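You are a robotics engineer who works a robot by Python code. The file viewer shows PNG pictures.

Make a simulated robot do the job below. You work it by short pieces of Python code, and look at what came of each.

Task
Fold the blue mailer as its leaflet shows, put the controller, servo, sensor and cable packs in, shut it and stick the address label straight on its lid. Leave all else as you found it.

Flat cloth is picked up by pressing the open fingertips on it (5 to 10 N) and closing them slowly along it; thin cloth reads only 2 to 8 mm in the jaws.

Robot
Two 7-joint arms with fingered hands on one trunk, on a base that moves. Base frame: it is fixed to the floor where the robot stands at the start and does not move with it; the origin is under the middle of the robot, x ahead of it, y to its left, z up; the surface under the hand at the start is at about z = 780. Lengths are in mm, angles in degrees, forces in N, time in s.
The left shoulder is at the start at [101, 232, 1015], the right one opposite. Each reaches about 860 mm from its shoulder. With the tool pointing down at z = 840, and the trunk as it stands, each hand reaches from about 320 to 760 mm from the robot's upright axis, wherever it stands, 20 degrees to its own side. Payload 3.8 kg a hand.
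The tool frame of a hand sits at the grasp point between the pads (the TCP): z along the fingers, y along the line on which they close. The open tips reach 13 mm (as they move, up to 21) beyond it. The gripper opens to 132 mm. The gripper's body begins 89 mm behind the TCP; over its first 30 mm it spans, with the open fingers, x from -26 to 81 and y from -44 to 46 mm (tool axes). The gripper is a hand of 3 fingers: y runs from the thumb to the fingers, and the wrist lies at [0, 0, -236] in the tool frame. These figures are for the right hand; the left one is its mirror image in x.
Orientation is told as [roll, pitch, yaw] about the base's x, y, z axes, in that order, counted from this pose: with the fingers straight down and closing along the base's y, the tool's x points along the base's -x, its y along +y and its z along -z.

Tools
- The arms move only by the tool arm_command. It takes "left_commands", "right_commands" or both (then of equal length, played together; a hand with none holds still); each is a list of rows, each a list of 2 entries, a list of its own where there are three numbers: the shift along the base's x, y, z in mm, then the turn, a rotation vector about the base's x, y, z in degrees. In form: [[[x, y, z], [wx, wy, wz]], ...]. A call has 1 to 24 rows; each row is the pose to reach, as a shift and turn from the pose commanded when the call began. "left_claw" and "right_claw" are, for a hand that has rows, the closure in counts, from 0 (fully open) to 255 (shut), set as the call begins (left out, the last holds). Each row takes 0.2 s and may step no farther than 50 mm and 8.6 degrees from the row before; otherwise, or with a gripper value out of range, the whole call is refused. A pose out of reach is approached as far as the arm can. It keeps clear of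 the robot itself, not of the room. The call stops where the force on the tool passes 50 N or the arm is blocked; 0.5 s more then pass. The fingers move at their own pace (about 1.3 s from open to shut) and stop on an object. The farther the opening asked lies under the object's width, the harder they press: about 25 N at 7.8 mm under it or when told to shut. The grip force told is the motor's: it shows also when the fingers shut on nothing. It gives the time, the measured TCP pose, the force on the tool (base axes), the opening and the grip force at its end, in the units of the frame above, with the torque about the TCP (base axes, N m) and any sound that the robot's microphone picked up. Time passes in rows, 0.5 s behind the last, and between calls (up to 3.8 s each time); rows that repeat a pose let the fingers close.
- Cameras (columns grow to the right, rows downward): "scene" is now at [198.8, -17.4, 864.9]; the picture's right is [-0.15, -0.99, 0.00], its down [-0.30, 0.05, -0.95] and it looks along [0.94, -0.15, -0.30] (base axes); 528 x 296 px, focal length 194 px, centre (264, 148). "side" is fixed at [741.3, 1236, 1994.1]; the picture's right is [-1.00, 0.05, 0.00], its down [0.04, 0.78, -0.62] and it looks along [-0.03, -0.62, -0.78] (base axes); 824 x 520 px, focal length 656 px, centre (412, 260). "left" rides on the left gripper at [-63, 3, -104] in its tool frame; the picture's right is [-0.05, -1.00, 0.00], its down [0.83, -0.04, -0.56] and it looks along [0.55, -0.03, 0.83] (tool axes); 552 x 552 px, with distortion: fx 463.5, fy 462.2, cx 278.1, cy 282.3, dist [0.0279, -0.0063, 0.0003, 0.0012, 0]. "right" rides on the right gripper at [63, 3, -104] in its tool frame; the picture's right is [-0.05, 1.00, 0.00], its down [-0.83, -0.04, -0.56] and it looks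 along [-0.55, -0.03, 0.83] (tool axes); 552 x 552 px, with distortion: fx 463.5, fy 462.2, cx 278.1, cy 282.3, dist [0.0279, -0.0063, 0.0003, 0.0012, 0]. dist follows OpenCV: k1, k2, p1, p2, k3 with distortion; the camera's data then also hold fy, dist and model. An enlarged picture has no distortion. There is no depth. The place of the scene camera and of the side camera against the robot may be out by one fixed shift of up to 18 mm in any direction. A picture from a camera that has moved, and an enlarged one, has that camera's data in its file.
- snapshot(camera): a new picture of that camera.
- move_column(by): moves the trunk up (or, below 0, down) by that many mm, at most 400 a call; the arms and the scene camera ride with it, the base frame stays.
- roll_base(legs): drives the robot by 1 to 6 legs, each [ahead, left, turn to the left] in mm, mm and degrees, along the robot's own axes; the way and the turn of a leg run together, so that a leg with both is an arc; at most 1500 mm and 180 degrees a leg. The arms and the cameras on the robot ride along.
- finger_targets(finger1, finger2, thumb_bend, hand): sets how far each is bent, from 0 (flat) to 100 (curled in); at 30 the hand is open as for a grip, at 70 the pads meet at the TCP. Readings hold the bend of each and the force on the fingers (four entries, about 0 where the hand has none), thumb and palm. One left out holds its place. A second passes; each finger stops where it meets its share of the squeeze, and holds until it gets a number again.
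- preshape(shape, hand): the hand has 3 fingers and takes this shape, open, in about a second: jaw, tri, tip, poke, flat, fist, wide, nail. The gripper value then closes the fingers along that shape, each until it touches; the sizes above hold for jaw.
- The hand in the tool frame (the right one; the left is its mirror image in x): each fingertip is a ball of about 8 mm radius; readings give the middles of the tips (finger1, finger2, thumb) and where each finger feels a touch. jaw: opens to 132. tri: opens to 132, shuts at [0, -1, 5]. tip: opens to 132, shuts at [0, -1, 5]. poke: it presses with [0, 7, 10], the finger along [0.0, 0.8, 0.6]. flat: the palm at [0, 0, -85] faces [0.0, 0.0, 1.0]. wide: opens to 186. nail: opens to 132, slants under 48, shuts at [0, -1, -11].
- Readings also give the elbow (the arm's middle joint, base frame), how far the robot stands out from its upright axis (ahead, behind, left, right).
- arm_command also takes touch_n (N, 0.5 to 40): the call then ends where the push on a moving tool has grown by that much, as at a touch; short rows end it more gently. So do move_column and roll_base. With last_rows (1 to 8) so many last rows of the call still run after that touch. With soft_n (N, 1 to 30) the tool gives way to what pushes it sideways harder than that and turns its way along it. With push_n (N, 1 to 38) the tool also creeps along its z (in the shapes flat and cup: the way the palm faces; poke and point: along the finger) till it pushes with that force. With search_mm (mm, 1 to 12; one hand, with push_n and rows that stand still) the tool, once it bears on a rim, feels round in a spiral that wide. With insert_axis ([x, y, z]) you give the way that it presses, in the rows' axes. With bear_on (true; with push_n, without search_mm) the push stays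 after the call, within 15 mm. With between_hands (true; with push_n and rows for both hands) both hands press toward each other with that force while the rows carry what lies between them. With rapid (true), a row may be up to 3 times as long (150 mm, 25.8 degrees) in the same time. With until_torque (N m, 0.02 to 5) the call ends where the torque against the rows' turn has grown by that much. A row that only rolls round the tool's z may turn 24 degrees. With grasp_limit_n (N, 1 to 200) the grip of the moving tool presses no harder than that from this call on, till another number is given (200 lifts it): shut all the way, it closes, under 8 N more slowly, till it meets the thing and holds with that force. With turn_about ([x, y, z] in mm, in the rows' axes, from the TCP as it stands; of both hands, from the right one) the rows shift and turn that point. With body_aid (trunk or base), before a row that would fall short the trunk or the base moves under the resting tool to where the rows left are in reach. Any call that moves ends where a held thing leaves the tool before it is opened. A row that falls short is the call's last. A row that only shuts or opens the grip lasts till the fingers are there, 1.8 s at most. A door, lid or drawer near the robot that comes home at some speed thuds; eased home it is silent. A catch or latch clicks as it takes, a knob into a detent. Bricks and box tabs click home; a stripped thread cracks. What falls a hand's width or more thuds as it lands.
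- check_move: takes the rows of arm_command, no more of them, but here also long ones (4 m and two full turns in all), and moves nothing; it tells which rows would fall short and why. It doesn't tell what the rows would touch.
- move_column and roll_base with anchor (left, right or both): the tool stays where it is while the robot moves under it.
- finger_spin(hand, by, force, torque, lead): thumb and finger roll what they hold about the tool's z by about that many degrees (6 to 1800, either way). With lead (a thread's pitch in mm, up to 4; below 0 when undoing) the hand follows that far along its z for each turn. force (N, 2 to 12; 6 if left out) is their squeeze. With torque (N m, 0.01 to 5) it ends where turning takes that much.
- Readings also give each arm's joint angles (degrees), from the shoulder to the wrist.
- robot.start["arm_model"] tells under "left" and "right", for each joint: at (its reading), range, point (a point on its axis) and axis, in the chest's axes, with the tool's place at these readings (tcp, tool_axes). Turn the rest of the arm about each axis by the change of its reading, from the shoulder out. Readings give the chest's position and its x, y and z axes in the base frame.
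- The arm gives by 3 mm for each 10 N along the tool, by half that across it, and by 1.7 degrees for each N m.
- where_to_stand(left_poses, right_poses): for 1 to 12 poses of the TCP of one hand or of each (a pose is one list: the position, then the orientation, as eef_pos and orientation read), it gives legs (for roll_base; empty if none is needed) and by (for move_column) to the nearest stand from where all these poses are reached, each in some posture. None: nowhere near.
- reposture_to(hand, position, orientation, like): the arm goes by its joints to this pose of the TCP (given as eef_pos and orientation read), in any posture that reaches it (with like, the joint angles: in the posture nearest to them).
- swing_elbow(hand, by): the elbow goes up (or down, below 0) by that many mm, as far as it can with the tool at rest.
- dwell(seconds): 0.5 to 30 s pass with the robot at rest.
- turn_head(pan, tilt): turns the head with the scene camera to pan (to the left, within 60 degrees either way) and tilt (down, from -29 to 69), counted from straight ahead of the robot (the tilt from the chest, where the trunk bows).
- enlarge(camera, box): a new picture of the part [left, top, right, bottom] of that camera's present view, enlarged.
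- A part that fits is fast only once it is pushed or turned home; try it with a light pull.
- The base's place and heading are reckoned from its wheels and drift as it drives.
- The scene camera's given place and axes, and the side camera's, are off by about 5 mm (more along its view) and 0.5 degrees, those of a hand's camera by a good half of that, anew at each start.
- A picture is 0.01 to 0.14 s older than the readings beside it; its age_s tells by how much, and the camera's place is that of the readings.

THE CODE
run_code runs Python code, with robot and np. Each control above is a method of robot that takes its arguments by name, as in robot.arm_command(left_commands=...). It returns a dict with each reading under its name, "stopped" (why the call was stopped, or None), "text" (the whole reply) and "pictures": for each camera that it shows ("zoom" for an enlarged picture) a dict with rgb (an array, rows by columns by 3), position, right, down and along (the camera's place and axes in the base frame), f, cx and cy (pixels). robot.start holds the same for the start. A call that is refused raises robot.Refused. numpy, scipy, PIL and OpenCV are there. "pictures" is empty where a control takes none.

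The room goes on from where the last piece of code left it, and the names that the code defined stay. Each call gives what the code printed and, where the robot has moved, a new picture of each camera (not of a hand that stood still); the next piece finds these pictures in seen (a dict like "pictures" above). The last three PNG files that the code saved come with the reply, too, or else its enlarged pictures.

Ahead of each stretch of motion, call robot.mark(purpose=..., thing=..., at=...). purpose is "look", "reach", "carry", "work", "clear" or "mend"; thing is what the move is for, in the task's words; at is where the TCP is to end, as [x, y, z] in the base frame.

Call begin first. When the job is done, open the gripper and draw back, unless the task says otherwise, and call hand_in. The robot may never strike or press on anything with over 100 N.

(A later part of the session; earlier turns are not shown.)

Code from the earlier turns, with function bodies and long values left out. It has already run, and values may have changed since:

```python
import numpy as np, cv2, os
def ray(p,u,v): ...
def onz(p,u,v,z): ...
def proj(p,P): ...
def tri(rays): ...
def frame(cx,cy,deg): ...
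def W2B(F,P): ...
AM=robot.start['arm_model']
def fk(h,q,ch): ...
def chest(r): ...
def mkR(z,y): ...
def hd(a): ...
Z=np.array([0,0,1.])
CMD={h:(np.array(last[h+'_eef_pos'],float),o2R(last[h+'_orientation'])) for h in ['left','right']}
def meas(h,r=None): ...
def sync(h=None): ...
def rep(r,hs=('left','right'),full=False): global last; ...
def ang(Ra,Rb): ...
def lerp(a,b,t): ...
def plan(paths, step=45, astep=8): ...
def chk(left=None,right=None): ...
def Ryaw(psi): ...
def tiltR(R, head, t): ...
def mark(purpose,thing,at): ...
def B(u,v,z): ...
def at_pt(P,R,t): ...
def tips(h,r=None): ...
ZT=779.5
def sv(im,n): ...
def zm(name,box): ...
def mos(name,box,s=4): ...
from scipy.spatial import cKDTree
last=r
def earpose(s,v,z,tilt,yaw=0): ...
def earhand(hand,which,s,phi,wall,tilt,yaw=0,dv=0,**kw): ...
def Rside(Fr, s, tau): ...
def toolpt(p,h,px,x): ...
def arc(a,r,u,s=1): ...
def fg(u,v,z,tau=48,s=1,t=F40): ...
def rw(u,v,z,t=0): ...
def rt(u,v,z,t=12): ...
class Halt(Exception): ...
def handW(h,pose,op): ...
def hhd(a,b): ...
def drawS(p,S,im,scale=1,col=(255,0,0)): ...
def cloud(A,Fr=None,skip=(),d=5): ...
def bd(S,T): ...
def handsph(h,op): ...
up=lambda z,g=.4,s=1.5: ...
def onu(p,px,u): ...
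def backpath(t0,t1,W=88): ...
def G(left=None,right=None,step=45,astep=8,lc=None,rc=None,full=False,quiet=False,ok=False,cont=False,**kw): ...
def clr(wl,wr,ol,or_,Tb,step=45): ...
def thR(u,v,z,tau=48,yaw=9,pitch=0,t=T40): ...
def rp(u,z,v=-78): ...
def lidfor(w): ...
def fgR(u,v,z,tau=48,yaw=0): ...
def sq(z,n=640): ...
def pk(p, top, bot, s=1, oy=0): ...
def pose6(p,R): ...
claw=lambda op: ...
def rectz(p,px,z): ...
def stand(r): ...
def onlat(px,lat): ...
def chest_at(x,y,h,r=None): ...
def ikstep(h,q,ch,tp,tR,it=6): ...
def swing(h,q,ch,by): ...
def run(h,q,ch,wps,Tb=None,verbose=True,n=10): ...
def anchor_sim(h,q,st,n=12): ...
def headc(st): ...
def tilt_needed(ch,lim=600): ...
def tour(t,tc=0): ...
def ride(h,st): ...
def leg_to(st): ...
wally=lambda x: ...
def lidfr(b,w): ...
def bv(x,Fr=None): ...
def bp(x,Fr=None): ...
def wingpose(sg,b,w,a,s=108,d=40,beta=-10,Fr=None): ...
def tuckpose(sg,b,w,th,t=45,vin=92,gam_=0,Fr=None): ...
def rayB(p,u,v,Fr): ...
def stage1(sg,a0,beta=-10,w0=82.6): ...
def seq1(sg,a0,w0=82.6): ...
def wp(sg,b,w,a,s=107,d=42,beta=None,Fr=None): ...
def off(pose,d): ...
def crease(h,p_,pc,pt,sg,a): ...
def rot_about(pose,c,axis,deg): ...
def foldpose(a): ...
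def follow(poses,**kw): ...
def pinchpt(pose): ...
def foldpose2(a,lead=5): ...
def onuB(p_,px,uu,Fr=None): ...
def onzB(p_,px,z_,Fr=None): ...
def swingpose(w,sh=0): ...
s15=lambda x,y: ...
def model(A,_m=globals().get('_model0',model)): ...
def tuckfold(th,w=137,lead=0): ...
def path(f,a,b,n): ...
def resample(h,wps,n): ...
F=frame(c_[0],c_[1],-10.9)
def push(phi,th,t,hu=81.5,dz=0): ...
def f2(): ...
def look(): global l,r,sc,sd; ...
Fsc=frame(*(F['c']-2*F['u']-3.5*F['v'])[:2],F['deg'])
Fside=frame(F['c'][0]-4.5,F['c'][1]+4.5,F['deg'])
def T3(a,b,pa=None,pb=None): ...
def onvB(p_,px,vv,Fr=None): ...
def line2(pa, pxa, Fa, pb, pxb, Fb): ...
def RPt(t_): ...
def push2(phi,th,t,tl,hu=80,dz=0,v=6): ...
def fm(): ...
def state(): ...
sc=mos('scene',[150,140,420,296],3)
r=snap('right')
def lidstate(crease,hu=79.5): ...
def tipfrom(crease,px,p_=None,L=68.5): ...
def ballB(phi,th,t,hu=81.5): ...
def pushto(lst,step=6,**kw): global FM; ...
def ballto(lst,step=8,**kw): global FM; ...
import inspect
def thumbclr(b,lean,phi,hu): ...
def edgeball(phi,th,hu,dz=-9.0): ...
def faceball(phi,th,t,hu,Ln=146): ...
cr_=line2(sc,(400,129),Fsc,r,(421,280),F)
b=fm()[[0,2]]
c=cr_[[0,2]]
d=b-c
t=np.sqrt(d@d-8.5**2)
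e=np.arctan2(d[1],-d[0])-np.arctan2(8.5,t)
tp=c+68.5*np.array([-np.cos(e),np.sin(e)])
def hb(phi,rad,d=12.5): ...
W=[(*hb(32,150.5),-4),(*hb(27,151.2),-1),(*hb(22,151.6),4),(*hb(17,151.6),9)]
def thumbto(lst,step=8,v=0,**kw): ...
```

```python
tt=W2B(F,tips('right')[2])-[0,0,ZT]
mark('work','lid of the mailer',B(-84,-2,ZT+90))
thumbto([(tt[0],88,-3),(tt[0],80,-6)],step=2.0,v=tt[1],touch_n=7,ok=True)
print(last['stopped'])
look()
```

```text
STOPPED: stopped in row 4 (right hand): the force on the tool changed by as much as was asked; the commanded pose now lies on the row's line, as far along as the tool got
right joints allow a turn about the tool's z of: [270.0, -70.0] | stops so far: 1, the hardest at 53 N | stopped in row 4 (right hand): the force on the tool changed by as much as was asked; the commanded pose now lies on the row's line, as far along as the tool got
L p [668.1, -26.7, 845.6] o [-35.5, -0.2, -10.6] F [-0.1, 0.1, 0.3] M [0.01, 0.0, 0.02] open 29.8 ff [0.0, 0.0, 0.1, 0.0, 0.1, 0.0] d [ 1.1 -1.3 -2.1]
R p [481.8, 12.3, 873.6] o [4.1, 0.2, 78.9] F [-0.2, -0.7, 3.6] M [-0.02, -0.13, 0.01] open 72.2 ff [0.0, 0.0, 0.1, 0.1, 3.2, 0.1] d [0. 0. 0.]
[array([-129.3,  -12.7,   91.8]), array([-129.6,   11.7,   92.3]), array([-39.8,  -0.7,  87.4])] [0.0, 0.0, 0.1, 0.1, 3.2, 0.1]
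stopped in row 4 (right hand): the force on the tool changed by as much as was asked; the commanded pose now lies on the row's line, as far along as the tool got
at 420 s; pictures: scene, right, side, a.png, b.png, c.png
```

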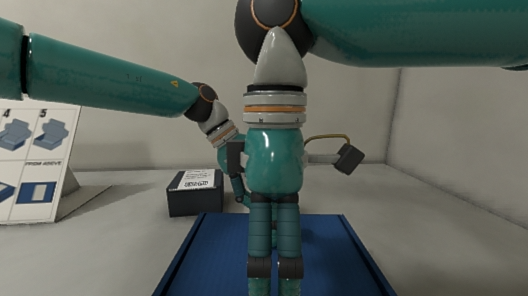

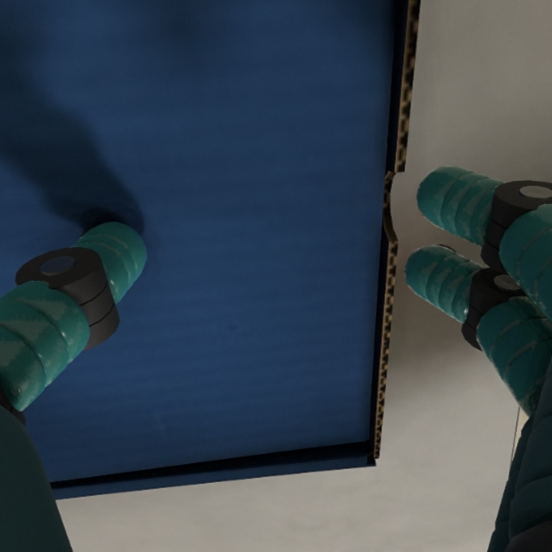

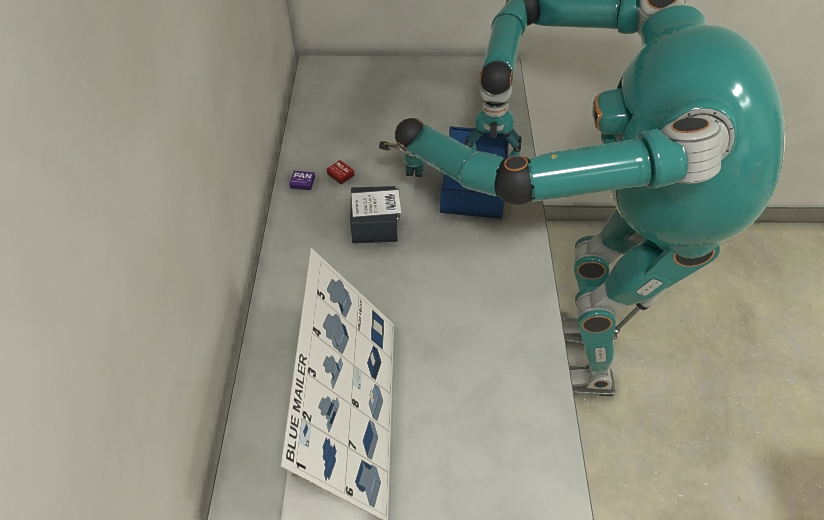

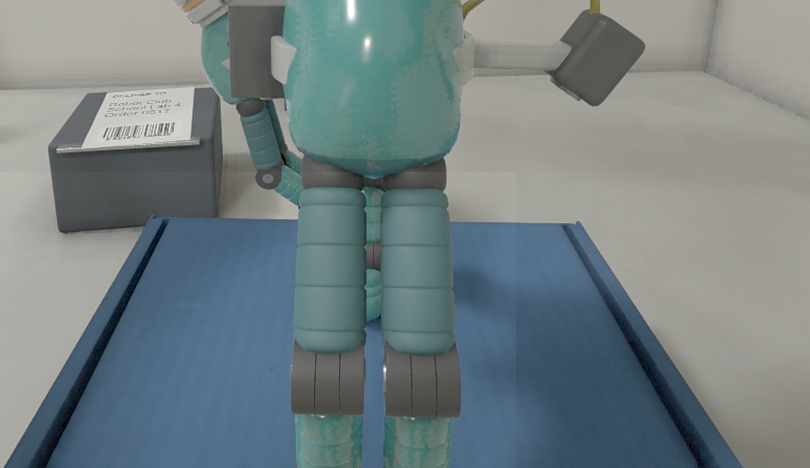

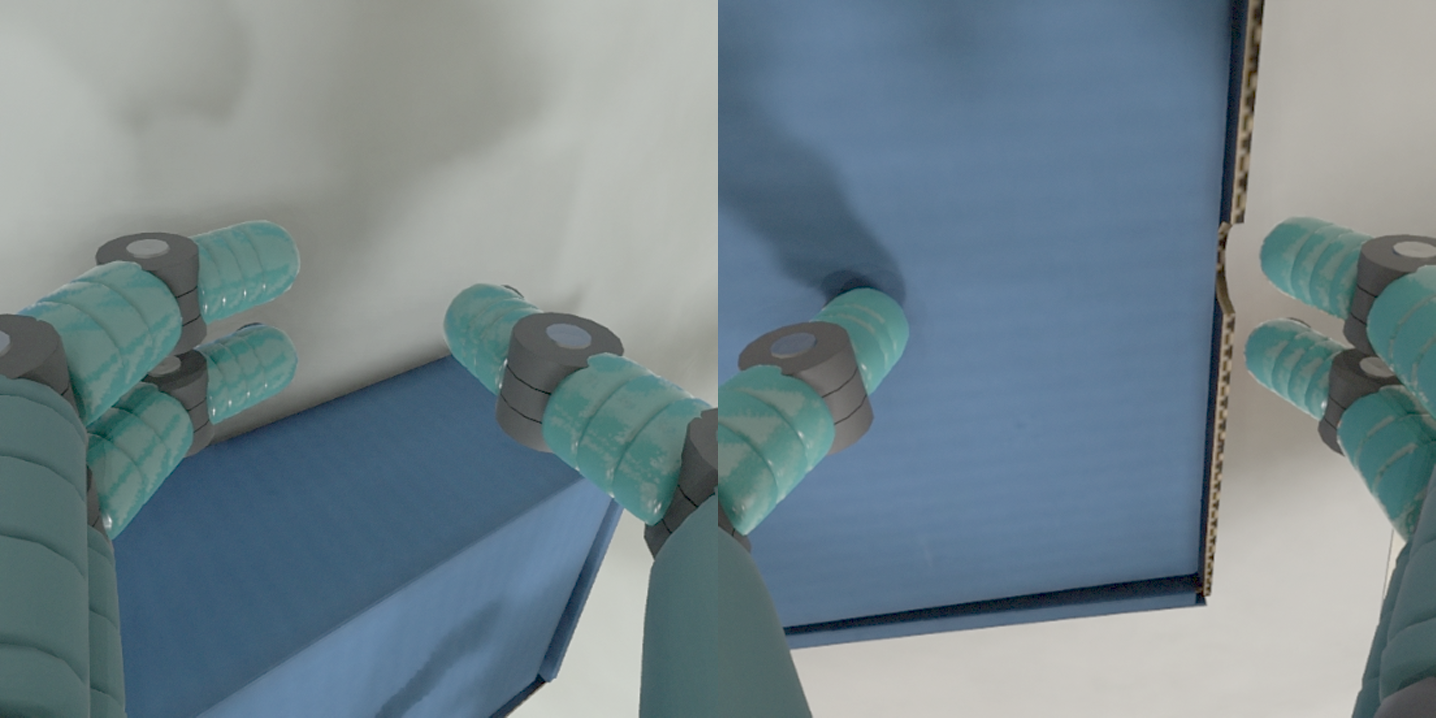

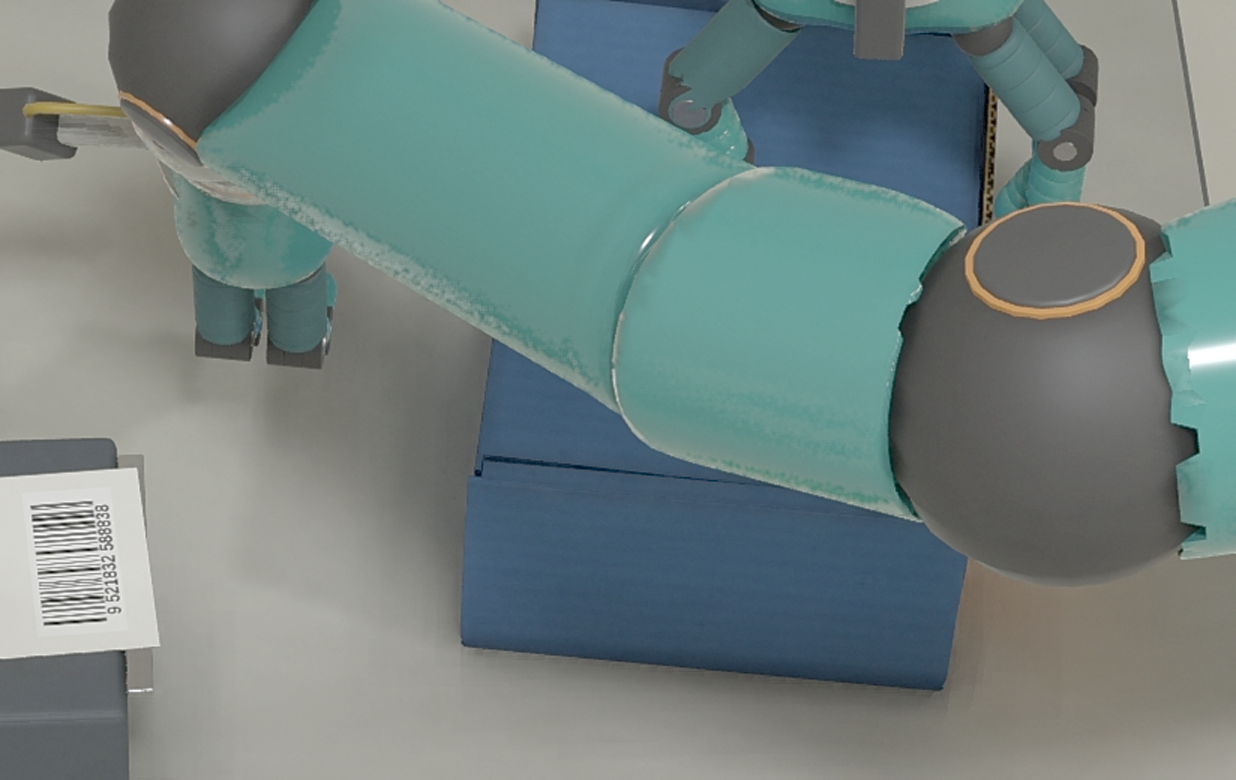

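```python
d1=zm('scene',[155,160,235,225]); d2=zm('side',[340,178,415,250]); d3=zm('side',[345,300,400,400])
sv(up(d1,.7,1.5),'a.png'); sv(up(d2,.8,1.5),'b.png'); sv(np.rot90(up(d3,.9,1.6),-1),'c.png')
print(d1['rgb'].shape,d2['rgb'].shape,d3['rgb'].shape)
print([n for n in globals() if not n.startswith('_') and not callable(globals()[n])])
```

```text
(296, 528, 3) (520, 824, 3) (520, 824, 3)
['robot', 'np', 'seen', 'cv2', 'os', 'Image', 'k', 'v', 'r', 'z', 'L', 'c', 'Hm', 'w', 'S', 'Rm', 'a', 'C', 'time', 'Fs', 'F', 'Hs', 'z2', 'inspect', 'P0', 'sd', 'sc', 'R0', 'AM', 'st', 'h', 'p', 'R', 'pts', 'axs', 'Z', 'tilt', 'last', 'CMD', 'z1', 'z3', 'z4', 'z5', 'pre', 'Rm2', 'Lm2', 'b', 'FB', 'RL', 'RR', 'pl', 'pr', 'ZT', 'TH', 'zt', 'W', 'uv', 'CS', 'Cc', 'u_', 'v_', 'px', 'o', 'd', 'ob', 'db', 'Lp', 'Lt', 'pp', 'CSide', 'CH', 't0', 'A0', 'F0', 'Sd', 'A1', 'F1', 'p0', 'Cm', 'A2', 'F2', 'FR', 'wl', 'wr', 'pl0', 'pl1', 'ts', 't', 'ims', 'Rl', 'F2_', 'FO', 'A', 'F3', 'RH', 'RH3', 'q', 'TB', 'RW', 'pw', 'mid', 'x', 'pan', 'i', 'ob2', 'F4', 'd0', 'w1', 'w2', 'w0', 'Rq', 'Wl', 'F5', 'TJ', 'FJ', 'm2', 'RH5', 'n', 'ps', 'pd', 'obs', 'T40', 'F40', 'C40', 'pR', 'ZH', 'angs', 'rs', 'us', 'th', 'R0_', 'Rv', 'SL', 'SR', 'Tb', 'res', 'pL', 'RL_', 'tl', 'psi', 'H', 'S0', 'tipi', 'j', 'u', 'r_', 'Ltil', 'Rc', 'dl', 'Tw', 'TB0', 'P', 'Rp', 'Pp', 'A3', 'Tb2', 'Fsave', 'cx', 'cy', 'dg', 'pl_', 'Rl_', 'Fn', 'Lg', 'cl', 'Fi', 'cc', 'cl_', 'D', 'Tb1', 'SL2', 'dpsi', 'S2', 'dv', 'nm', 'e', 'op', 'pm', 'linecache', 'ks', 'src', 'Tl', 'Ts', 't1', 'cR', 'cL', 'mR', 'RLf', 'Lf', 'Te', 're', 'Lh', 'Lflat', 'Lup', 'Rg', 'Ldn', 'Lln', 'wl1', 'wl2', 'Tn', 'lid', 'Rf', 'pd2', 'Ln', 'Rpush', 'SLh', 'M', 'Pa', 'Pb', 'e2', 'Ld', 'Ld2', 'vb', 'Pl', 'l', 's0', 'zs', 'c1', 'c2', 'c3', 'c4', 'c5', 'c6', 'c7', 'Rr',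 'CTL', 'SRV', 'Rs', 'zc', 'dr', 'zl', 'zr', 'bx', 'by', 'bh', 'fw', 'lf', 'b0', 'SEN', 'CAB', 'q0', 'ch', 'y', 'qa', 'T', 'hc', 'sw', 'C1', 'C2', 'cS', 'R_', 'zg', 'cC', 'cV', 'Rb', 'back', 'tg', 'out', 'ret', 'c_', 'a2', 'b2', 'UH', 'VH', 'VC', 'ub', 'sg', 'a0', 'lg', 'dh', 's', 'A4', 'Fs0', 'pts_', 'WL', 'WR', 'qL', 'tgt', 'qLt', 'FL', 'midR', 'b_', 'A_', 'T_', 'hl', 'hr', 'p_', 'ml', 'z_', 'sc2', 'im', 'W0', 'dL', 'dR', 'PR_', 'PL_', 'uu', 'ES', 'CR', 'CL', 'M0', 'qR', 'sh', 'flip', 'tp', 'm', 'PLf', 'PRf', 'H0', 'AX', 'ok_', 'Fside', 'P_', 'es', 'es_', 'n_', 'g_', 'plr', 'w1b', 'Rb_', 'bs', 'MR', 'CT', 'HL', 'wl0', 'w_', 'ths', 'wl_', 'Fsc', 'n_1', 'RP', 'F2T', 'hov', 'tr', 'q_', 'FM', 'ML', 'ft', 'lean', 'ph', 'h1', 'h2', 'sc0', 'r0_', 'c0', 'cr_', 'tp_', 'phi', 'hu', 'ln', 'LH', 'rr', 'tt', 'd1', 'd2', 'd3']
at 420 s; pictures: a.png, b.png, c.png
```

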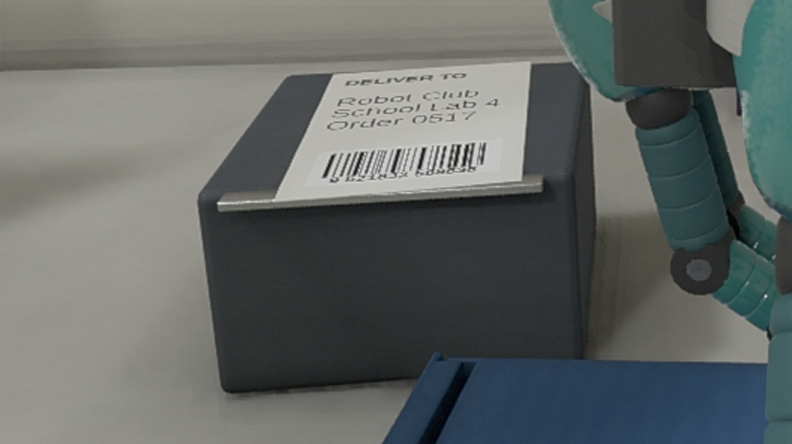

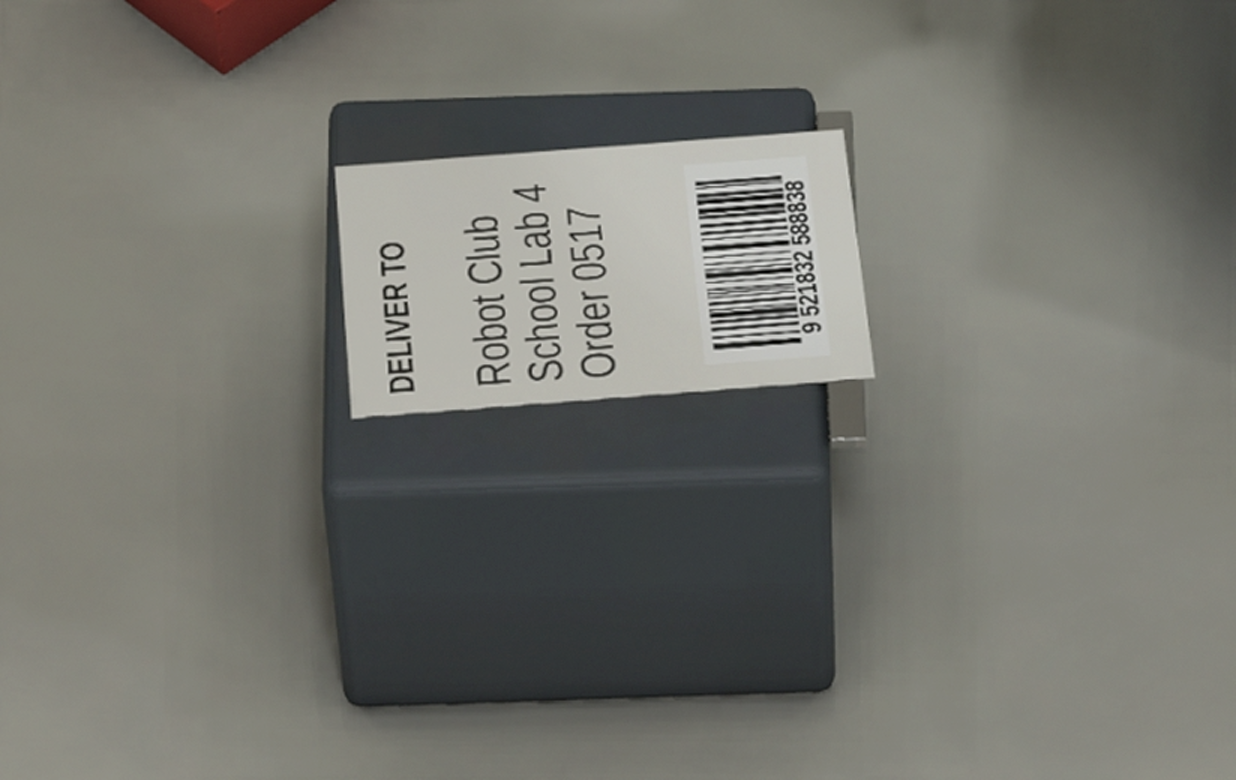

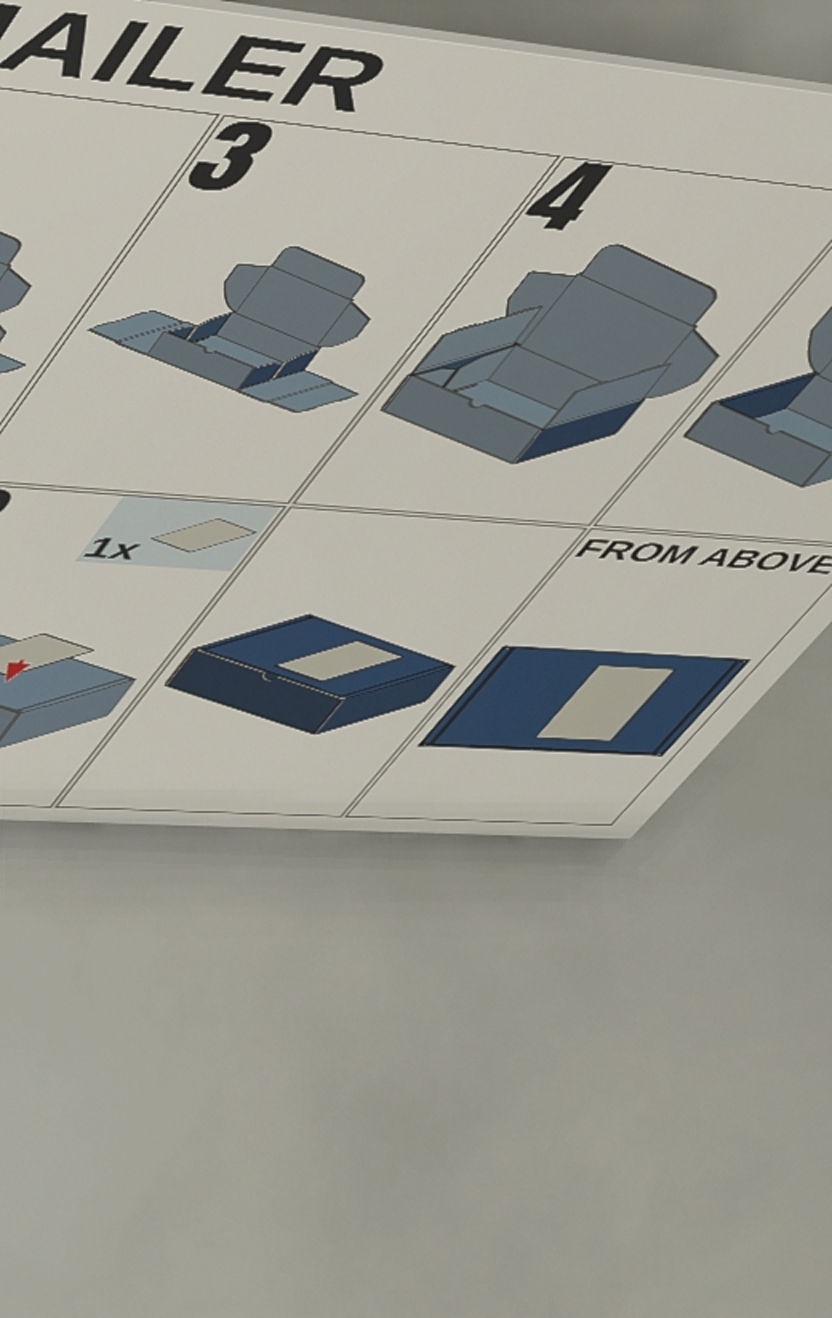

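```python
Hh=cv2.getPerspectiveTransform(np.float32([[506,646],[749,660],[663,755],[419,745]]),np.float32([[-121.5,78],[121.5,78],[121.5,-78],[-121.5,-78]]))
print(cv2.perspectiveTransform(np.float32([[[599,665],[673,669],[611,741],[537,738]]]),Hh).round(1))
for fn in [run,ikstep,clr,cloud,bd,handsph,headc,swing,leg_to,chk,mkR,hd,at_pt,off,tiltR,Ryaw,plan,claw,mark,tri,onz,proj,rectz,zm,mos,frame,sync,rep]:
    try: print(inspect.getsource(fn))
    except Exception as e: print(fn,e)
print(last['text'])
```

```text
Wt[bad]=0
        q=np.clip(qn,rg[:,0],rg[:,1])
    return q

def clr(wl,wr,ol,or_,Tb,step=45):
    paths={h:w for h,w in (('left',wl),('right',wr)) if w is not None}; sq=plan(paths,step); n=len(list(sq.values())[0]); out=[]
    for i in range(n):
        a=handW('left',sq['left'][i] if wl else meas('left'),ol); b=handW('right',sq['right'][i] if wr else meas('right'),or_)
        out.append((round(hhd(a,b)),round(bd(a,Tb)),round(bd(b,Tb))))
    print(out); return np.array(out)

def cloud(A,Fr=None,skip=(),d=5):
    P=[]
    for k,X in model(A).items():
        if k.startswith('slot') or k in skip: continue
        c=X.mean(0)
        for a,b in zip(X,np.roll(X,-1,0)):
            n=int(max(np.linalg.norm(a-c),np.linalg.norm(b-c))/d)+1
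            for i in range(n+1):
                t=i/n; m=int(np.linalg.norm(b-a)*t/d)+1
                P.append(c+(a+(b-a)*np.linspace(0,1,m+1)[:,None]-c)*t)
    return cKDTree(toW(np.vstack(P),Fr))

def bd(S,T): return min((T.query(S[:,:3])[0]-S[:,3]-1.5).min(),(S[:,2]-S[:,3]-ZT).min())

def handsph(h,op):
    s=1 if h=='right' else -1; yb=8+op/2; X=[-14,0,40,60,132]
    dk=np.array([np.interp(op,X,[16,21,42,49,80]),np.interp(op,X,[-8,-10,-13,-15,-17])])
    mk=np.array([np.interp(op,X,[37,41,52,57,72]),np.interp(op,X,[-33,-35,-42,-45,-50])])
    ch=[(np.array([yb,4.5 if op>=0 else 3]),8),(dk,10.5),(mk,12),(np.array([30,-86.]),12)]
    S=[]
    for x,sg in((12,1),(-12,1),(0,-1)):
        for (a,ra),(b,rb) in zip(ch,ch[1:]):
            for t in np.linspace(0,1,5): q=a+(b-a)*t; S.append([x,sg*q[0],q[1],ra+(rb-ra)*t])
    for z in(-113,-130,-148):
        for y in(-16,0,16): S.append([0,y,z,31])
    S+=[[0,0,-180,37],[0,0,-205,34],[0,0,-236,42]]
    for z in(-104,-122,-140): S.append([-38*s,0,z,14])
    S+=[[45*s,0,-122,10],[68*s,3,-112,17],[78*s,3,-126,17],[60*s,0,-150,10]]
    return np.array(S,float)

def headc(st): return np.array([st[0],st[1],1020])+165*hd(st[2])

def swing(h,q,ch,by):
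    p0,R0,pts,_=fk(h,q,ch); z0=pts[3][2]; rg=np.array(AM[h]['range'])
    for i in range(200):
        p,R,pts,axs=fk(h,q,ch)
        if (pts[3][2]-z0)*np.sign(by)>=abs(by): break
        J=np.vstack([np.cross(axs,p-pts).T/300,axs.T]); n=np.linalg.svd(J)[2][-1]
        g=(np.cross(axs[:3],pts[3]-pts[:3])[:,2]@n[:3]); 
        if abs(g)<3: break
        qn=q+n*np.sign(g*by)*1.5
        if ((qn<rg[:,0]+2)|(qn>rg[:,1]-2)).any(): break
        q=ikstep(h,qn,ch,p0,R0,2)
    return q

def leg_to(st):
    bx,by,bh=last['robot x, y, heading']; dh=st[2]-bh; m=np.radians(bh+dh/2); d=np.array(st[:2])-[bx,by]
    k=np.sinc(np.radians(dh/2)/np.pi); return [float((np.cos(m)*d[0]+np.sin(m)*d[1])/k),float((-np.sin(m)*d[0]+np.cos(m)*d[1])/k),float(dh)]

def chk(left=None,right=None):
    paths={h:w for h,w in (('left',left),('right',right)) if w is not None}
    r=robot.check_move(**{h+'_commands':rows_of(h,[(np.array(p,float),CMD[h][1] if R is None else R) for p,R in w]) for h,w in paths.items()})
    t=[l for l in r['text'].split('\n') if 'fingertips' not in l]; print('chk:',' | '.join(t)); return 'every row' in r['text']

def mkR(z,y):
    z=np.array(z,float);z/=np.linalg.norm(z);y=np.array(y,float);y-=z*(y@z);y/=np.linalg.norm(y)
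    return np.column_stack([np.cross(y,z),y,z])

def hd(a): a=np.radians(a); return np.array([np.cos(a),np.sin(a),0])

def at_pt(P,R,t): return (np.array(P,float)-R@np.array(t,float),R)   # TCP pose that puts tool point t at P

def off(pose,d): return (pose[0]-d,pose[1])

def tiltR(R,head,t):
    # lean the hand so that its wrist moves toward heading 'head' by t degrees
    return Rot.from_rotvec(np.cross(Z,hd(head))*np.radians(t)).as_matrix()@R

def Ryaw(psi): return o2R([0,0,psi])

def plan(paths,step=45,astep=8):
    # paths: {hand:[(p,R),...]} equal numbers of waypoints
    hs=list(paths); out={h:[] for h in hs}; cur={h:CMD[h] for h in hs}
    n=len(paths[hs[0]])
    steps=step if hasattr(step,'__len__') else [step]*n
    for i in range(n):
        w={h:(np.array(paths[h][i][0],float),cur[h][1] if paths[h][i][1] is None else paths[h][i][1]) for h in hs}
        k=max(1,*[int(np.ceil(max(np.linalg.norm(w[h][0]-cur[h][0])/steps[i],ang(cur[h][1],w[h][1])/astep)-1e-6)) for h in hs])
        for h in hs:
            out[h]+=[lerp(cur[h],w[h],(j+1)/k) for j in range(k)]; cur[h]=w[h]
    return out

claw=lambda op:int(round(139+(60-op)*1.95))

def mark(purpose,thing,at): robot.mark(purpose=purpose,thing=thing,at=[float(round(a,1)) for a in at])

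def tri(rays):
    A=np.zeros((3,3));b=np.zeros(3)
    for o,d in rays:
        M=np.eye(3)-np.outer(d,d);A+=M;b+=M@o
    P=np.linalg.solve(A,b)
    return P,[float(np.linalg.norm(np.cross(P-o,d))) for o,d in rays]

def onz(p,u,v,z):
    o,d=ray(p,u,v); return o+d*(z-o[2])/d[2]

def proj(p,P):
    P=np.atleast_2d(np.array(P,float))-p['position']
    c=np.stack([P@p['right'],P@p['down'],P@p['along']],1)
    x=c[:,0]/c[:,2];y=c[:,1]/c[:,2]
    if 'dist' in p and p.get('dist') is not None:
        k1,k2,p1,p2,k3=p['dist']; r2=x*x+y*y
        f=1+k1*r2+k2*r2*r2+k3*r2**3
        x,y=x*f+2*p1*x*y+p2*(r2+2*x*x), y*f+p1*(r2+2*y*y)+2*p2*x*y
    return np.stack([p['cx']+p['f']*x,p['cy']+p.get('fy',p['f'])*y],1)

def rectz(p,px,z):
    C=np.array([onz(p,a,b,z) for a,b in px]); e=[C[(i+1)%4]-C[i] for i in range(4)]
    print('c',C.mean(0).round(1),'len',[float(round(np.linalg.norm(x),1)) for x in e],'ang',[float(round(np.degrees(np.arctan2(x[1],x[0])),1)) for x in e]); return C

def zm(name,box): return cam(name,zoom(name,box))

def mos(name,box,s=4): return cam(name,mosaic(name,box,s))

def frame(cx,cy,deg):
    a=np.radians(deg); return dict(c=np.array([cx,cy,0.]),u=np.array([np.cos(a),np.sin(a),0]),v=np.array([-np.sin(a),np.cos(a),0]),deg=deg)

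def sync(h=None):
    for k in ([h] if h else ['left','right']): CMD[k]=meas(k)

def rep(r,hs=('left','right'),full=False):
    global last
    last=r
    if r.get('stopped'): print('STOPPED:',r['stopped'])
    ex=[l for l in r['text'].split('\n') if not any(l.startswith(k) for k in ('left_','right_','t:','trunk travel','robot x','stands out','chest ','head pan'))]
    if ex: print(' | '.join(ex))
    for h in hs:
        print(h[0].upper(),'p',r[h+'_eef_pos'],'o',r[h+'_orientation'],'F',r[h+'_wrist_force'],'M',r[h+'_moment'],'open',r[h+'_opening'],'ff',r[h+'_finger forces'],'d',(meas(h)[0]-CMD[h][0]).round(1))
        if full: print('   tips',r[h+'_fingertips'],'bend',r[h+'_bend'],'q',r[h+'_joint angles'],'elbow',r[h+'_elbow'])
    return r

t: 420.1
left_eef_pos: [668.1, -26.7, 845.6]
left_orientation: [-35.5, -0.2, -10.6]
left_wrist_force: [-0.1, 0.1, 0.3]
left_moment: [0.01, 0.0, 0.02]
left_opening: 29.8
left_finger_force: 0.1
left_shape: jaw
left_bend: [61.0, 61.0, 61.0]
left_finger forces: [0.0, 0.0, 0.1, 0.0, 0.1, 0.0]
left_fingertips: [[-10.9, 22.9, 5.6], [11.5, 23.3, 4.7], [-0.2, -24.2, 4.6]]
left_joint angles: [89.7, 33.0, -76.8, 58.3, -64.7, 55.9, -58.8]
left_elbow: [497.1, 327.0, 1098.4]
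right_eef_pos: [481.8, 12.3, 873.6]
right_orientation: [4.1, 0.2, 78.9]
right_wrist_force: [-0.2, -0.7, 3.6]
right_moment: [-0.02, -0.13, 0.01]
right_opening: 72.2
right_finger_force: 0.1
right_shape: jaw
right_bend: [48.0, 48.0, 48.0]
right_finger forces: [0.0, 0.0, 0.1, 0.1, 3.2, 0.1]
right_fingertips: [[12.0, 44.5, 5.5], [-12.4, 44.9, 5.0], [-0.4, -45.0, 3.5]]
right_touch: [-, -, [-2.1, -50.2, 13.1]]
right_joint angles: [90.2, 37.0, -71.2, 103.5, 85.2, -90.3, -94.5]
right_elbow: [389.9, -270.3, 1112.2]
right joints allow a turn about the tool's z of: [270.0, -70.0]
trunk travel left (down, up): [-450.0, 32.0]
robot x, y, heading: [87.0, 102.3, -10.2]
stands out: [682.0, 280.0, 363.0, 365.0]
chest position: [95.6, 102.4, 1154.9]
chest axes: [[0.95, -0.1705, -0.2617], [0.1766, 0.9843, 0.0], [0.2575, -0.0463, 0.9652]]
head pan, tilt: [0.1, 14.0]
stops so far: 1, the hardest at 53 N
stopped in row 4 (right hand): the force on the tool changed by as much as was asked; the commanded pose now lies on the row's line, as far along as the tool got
at 420 s; pictures: none, as the robot has not moved
```

```python
print(cv2.perspectiveTransform(np.float32([[[599,665],[673,669],[611,741],[537,738]]]),Hh).round(1))
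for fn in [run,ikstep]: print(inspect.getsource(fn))
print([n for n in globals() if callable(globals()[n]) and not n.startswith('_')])
print(F,Fsc,Fside)
print(np.array(AM['left']['range']),np.array(AM['right']['range']))
# label corners: BL(back-left),BR,FR,FL
scp=[(333,72),(530,61),(523,181),(273,199)]; sdp=[(351,418),(335,167),(844,130),(875,377)]
for a_,b_ in zip(scp,sdp):
    print(tri([ray(d1,a_[0]/1.5,a_[1]/1.5),ray(d2,b_[0]/1.5,b_[1]/1.5)]))
```

```text
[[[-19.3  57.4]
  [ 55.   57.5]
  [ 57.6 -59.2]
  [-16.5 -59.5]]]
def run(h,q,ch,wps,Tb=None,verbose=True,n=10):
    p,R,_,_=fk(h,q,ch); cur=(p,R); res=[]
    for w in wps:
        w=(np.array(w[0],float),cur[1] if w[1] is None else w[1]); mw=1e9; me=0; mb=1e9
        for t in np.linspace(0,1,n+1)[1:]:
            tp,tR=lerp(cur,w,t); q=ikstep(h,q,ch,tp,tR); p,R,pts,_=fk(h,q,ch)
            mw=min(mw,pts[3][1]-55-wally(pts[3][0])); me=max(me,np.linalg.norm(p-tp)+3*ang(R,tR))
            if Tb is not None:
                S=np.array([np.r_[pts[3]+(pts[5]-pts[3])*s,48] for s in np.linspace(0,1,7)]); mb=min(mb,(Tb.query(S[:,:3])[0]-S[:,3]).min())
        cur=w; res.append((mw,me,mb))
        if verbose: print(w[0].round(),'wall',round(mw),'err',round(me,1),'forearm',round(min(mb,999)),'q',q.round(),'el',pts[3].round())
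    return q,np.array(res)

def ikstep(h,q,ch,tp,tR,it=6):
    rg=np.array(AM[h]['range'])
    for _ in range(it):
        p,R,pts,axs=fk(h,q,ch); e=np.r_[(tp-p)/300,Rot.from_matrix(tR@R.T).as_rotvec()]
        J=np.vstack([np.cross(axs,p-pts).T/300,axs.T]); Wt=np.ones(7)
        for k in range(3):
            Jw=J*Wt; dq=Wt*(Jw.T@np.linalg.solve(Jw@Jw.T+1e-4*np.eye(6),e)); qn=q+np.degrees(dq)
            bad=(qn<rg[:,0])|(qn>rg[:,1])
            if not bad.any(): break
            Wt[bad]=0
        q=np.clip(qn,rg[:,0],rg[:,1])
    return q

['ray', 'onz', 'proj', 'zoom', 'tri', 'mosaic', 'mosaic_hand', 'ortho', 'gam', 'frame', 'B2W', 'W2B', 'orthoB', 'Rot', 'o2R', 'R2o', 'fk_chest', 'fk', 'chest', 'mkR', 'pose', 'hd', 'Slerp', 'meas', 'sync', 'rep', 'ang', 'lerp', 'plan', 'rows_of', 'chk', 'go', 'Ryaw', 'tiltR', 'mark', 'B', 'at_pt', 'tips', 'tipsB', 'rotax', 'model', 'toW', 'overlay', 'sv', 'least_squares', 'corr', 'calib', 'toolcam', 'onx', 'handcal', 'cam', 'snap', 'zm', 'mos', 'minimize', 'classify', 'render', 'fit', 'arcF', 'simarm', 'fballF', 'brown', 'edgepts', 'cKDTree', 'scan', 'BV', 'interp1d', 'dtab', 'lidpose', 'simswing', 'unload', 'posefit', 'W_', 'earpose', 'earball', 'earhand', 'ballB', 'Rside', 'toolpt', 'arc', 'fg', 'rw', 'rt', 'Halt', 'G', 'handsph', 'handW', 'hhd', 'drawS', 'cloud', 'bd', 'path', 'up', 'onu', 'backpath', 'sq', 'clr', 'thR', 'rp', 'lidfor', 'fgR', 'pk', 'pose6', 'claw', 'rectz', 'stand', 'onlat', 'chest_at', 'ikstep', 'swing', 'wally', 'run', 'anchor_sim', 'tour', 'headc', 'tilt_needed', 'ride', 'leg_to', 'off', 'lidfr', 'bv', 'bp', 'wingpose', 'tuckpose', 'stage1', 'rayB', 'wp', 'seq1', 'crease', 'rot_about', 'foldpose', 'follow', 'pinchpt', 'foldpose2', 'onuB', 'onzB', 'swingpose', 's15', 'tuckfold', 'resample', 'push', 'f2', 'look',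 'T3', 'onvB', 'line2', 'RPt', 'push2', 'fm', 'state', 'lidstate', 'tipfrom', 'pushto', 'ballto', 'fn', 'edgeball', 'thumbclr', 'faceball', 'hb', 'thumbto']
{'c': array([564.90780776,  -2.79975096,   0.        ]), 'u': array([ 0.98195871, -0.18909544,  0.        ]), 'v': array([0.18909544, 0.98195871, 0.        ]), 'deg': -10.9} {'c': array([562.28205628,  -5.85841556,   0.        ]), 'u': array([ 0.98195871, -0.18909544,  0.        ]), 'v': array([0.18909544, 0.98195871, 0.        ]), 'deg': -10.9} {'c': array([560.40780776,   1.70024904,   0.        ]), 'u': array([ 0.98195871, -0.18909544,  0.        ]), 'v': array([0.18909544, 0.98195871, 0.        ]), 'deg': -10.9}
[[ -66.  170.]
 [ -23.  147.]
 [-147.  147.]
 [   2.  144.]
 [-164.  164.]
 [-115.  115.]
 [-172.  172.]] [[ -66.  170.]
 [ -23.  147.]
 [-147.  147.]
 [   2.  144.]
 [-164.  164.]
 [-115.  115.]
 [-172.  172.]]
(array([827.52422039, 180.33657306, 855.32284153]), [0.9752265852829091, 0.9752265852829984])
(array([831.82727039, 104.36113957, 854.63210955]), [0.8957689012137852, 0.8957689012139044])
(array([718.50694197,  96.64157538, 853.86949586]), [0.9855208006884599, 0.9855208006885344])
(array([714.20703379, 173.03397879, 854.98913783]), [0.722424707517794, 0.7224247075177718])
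at 420 s; pictures: none, as the robot has not moved
```

```python
# shut box from the right camera and the scene camera
print('R cam front rim',[onzB(r,px,77.5) for px in [(415,5),(402,165),(394,250),(378,455)]],'left outer',[onzB(r,px,78) for px in [(370,466),(60,499)]])
print('scene back corners',[onzB(sc,px,77.5,Fsc) for px in [(150,216),(580,222)]],'sides',[onzB(sc,px,77.5,Fsc) for px in [(7,467),(743,467)]])
```

```text
R cam front rim [array([-118.9,  -56.8,   77.5]), array([-119.7,  -19.7,   77.5]), array([-119.9,    6.8,   77.5]), array([-121.5,  106.1,   77.5])] left outer [array([-118.3,  112.4,   78. ]), array([ 12.6, 114.1,  78. ])]
scene back corners [array([ 29.4, 122.3,  77.5]), array([  34.8, -122. ,   77.5])] sides [array([-116.3,  117.2,   77.5]), array([-106.2, -124.9,   77.5])]
at 420 s; pictures: none, as the robot has not moved
```

```python
F_old,Fsc_old,Fside_old=F,Fsc,Fside
FBX=frame(522.3,3.4,-9.9)
def RLab(head,beta):
    f=hd(head); b=np.radians(beta); return mkR(f*np.cos(b)-Z*np.sin(b),-f*np.sin(b)-Z*np.cos(b))   # thumb on top
LF=np.array([720.9,137.9,854.7]); LHd=3.8
def boxcloud(Fr):
    P=[Fr['c']+Fr['u']*a+Fr['v']*b+Z*(ZT+c) for a in np.linspace(-78,78,27) for b in np.linspace(-122,122,41) for c in (78,)]
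    P+=[Fr['c']+Fr['u']*a+Fr['v']*b+Z*(ZT+c) for a in (-78,78) for b in np.linspace(-122,122,41) for c in np.linspace(0,78,14)]
    P+=[Fr['c']+Fr['u']*a+Fr['v']*b+Z*(ZT+c) for a in np.linspace(-78,78,27) for b in (-122,122) for c in np.linspace(0,78,14)]
    return cKDTree(np.array(P))
TBX=boxcloud(FBX)
ch0=chest(last); qL0=np.array(last['left_joint angles']); qR0=np.array(last['right_joint angles'])
pL,RL0=meas('left')
Rd=RLab(LHd,40); Rp_=RLab(LHd,30)
print(ang(RL0,Rd))
wl=[(pL+[0,15,60],RL0),(np.array([690,80,935.]),lerp((pL,RL0),(pL,Rd),.55)[1]),(np.array([700,135,880.]),Rd),(np.array([728,138,838.]),Rd),(np.array([706,137,855.]),Rp_),(np.array([690,137,935.]),Rp_)]
qL1,_=run('left',qL0,ch0,wl,TBX)
print(fk('left',qL1,ch0)[2].round())
for st in [(-90,134,-10.2),(-130,141,-10.2),(-130,60,-10.2),(-130,60,0),(-170,60,-5)]:
    print('stand',st); c_=chest_at(*st)
    place=FBX['c']+FBX['u']*-42+FBX['v']*-19+Z*(ZT+107)
    q_,_=run('left',qL1,c_,[(place+[0,0,50],RLab(-9.9,30)),(place,None)],TBX)
    pts_=fk('left',q_,c_)[2]; print('  wrist',pts_[5].round(),'head dist',np.linalg.norm(pts_[5]-headc(st)).round(), 'shoulder-wrist',np.linalg.norm(pts_[5]-pts_[1]).round())
    pin=FBX['c']+FBX['u']*50+FBX['v']*-19+Z*(ZT+95)
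    q_,_=run('right',qR0,c_,[(pin+[0,0,60],Ryaw(80)),(pin,None)],TBX)
```

```text
105.08396590134015
[668. -12. 906.] wall 856 err 0.0 forearm 153 q [ 94.  39. -76.  65. -64.  59. -54.] el [ 503.  351. 1136.]
[690.  80. 935.] wall 898 err 0.0 forearm 202 q [  99.   61.  -89.  108. -128.   43.   56.] el [ 477.  456. 1194.]
[700. 135. 880.] wall 933 err 0.0 forearm 126 q [  88.   48.  -85.  107. -152.   83.  104.] el [ 491.  408. 1117.]
[728. 138. 838.] wall 925 err 0.0 forearm 85 q [  85.   45.  -87.   98. -156.   76.  104.] el [ 489.  400. 1095.]
[706. 137. 855.] wall 907 err 0.0 forearm 68 q [  92.   43. -101.  105. -163.   83.  120.] el [ 498.  382. 1124.]
[690. 137. 935.] wall 909 err 0.0 forearm 76 q [ 100.   49.  -97.  115. -155.   88.  116.] el [ 497.  397. 1174.]
[[ 145.  270. 1150.]
 [ 181.  327. 1166.]
 [ 273.  355. 1172.]
 [ 497.  397. 1174.]
 [ 513.  307. 1133.]
 [ 486.  123. 1053.]
 [ 533.  127. 1026.]]
stand (-90, 134, -10.2)
[478.  -8. 936.] wall 817 err 0.0 forearm 205 q [ 103.   27.  -94.  100. -153.   85.  110.] el [ 323.  303. 1160.]
[478.  -8. 886.] wall 809 err 0.0 forearm 176 q [  99.   24.  -97.   96. -158.   83.  113.] el [ 320.  296. 1128.]
  wrist [ 276.   27. 1005.] head dist 218.0 shoulder-wrist 458.0
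[568. -24. 934.] wall 273 err 27.1 forearm 227 q [ 106.   10.  -58.   13.   74.  -89. -155.] el [ 243.  -68. 1168.]
[568. -24. 874.] wall 436 err 29.7 forearm 207 q [ 104.   10.  -87.   13.  101.  -81. -155.] el [ 242.  -72. 1140.]
stand (-130, 141, -10.2)
[478.  -8. 936.] wall 818 err 0.0 forearm 212 q [ 103.   26.  -94.   92. -153.   78.  107.] el [ 283.  307. 1159.]
[478.  -8. 886.] wall 810 err 0.0 forearm 176 q [  99.   23.  -97.   88. -157.   76.  110.] el [ 279.  300. 1128.]
  wrist [ 276.   27. 1005.] head dist 258.0 shoulder-wrist 488.0
[568. -24. 934.] wall 278 err 63.7 forearm 233 q [ 104.    9.  -42.   12.   58.  -86. -156.] el [ 203.  -65. 1163.]
[568. -24. 874.] wall 441 err 64.2 forearm 207 q [ 103.    9.  -74.   12.   87.  -79. -156.] el [ 202.  -63. 1139.]
stand (-130, 60, -10.2)
[478.  -8. 936.] wall 813 err 0.0 forearm 212 q [ 102.   40.  -96.  106. -156.   78.  109.] el [ 287.  302. 1171.]
[478.  -8. 886.] wall 805 err 0.0 forearm 176 q [  97.   37.  -99.  102. -162.   76.  112.] el [ 287.  294. 1139.]
  wrist [ 276.   27. 1005.] head dist 244.0 shoulder-wrist 435.0
[568. -24. 934.] wall 204 err 76.1 forearm 231 q [ 109.   10.  -81.   21.   96.  -81. -144.] el [ 202. -134. 1173.]
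[568. -24. 874.] wall 352 err 98.1 forearm 190 q [ 106.   10. -102.   21.  115.  -64. -144.] el [ 202. -143. 1144.]
stand (-130, 60, 0)
[478.  -8. 936.] wall 812 err 0.0 forearm 212 q [ 104.   28.  -95.   96. -155.   71.  104.] el [ 247.  304. 1163.]
[478.  -8. 886.] wall 805 err 0.0 forearm 176 q [  99.   25.  -97.   92. -161.   70.  107.] el [ 245.  297. 1131.]
  wrist [ 276.   27. 1005.] head dist 244.0 shoulder-wrist 473.0
[568. -24. 934.] wall 256 err 36.9 forearm 232 q [ 106.   18.  -73.   20.   89.  -87. -146.] el [ 243. -124. 1169.]
[568. -24. 874.] wall 379 err 47.7 forearm 206 q [ 108.   15. -117.   20.  130.  -74. -146.] el [ 241. -111. 1156.]
stand (-170, 60, -5)
[478.  -8. 936.] wall 807 err 0.0 forearm 212 q [ 103.   33.  -95.   93. -155.   68.  103.] el [ 227.  301. 1166.]
[478.  -8. 886.] wall 799 err 0.0 forearm 176 q [  98.   30.  -97.   89. -160.   66.  106.] el [ 226.  292. 1133.]
  wrist [ 276.   27. 1005.] head dist 283.0 shoulder-wrist 485.0
[568. -24. 934.] wall 228 err 91.5 forearm 236 q [ 104.   13.  -56.   21.   70.  -84. -146.] el [ 183. -131. 1159.]
[568. -24. 874.] wall 370 err 93.8 forearm 208 q [ 101.   13.  -70.   21.   82.  -77. -146.] el [ 182. -134. 1137.]
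at 420 s; pictures: none, as the robot has not moved
```

```python
ST=(87-150*np.cos(np.radians(10.2)),102.3+150*np.sin(np.radians(10.2)),-10.2); ride_=np.array([ST[0]-87,ST[1]-102.3,0]); print(ST)
RPIN=tiltR(Ryaw(100),218,28)
pin=FBX['c']+FBX['u']*47+FBX['v']*-19+Z*(ZT+92)
hovR=pin+[0,0,70]-ride_
TL50=np.array([0,-33.5,4.5])
Tdrag=LF+hd(LHd)*33+Z*8
pre=at_pt(Tdrag+[0,0,22],Rd,TL50)
pR,RR0=meas('right')
wl=[(pL+[0,8,35],RL0),(np.array([690,70,925.]),lerp((pL,RL0),(pL,Rd),.45)[1]),(np.array([700,125,895.]),lerp((pL,RL0),(pL,Rd),.9)[1]),pre]
wr=[(pR+[0,-3,35],RR0),(np.array([540,-25,935.]),lerp((pR,RR0),(pR,RPIN),.3)[1]),(np.array([640,-50,945.]),lerp((pR,RR0),(pR,RPIN),.75)[1]),(hovR,RPIN)]
sync(); clr(wl,wr,50,72,TBX)
DP=np.array([[a,b,c] for a in np.linspace(720,842,25) for b in np.linspace(82,198,24) for c in (855,)]+[[728,b,c] for b in np.linspace(82,198,24) for c in np.linspace(780,855,16)]+[[a,82,c] for a in np.linspace(728,842,24) for c in np.linspace(780,855,16)]); TDP=cKDTree(DP)
clr(wl,wr,50,72,TDP)
q_,_=run('left',qL0,ch0,wl,TBX); qr_,_=run('right',qR0,ch0,wr,TBX)
c_=chest_at(*ST); run('right',qr_,c_,[(pin,RPIN),(pin-FBX['u']*90,RPIN)],TBX)
print(hhd(handW('left',(place,RLab(-9.9,30)),10),handW('right',(pin,RPIN),16)))
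chk(wl,wr); print(pre[0])
```

```text
(np.float64(-60.629341195386274), np.float64(128.8627110479375), -10.2)
[(85, 47, 34), (82, 43, 39), (83, 41, 45), (87, 41, 50), (93, 42, 53), (99, 44, 56), (102, 48, 60), (101, 41, 59), (102, 35, 59), (104, 30, 59), (108, 25, 59), (113, 20, 59), (118, 16, 60), (115, 16, 70), (117, 24, 88)]
[(85, 39, 113), (82, 38, 119), (83, 38, 124), (87, 38, 129), (93, 39, 133), (99, 41, 136), (102, 46, 139), (101, 42, 139), (102, 39, 139), (104, 36, 139), (108, 34, 138), (113, 31, 138), (118, 29, 138), (115, 14, 134), (117, 7, 129)]
[668. -19. 881.] wall 855 err 0.0 forearm 151 q [ 92.  36. -76.  62. -64.  58. -56.] el [ 502.  341. 1122.]
[690.  70. 925.] wall 887 err 0.0 forearm 180 q [ 100.   60.  -92.  103. -115.   35.   37.] el [ 478.  452. 1196.]
[700. 125. 895.] wall 953 err 0.0 forearm 146 q [  88.   52.  -84.  110. -151.   75.   95.] el [ 487.  428. 1130.]
[729. 138. 862.] wall 931 err 0.0 forearm 108 q [  86.   46.  -84.  100. -154.   78.  101.] el [ 489.  406. 1103.]
[482.   9. 909.] wall 246 err 0.0 forearm 207 q [ 93.  39. -69. 104.  89. -93. -94.] el [ 391. -272. 1134.]
[540. -25. 935.] wall 213 err 0.0 forearm 238 q [  93.   45.  -66.  102.   86.  -88. -109.] el [ 375. -304. 1148.]
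[640. -50. 945.] wall 202 err 0.0 forearm 257 q [  91.   47.  -63.   90.   80.  -76. -132.] el [ 368. -314. 1141.]
[713. -50. 942.] wall 204 err 0.0 forearm 242 q [  90.   41.  -61.   75.   80.  -67. -149.] el [ 381. -290. 1128.]
[565. -23. 872.] wall 244 err 0.0 forearm 175 q [  85.   39.  -64.   72.   77.  -61. -150.] el [ 230. -258. 1093.]
[477.  -8. 872.] wall 199 err 0.0 forearm 175 q [  80.   48.  -65.   99.   68.  -63. -132.] el [ 198. -306. 1091.]
7.6491267547636355
chk: every row is in reach
[728.90178414 138.43147792 861.9300554 ]
at 420 s; pictures: scene, side
```

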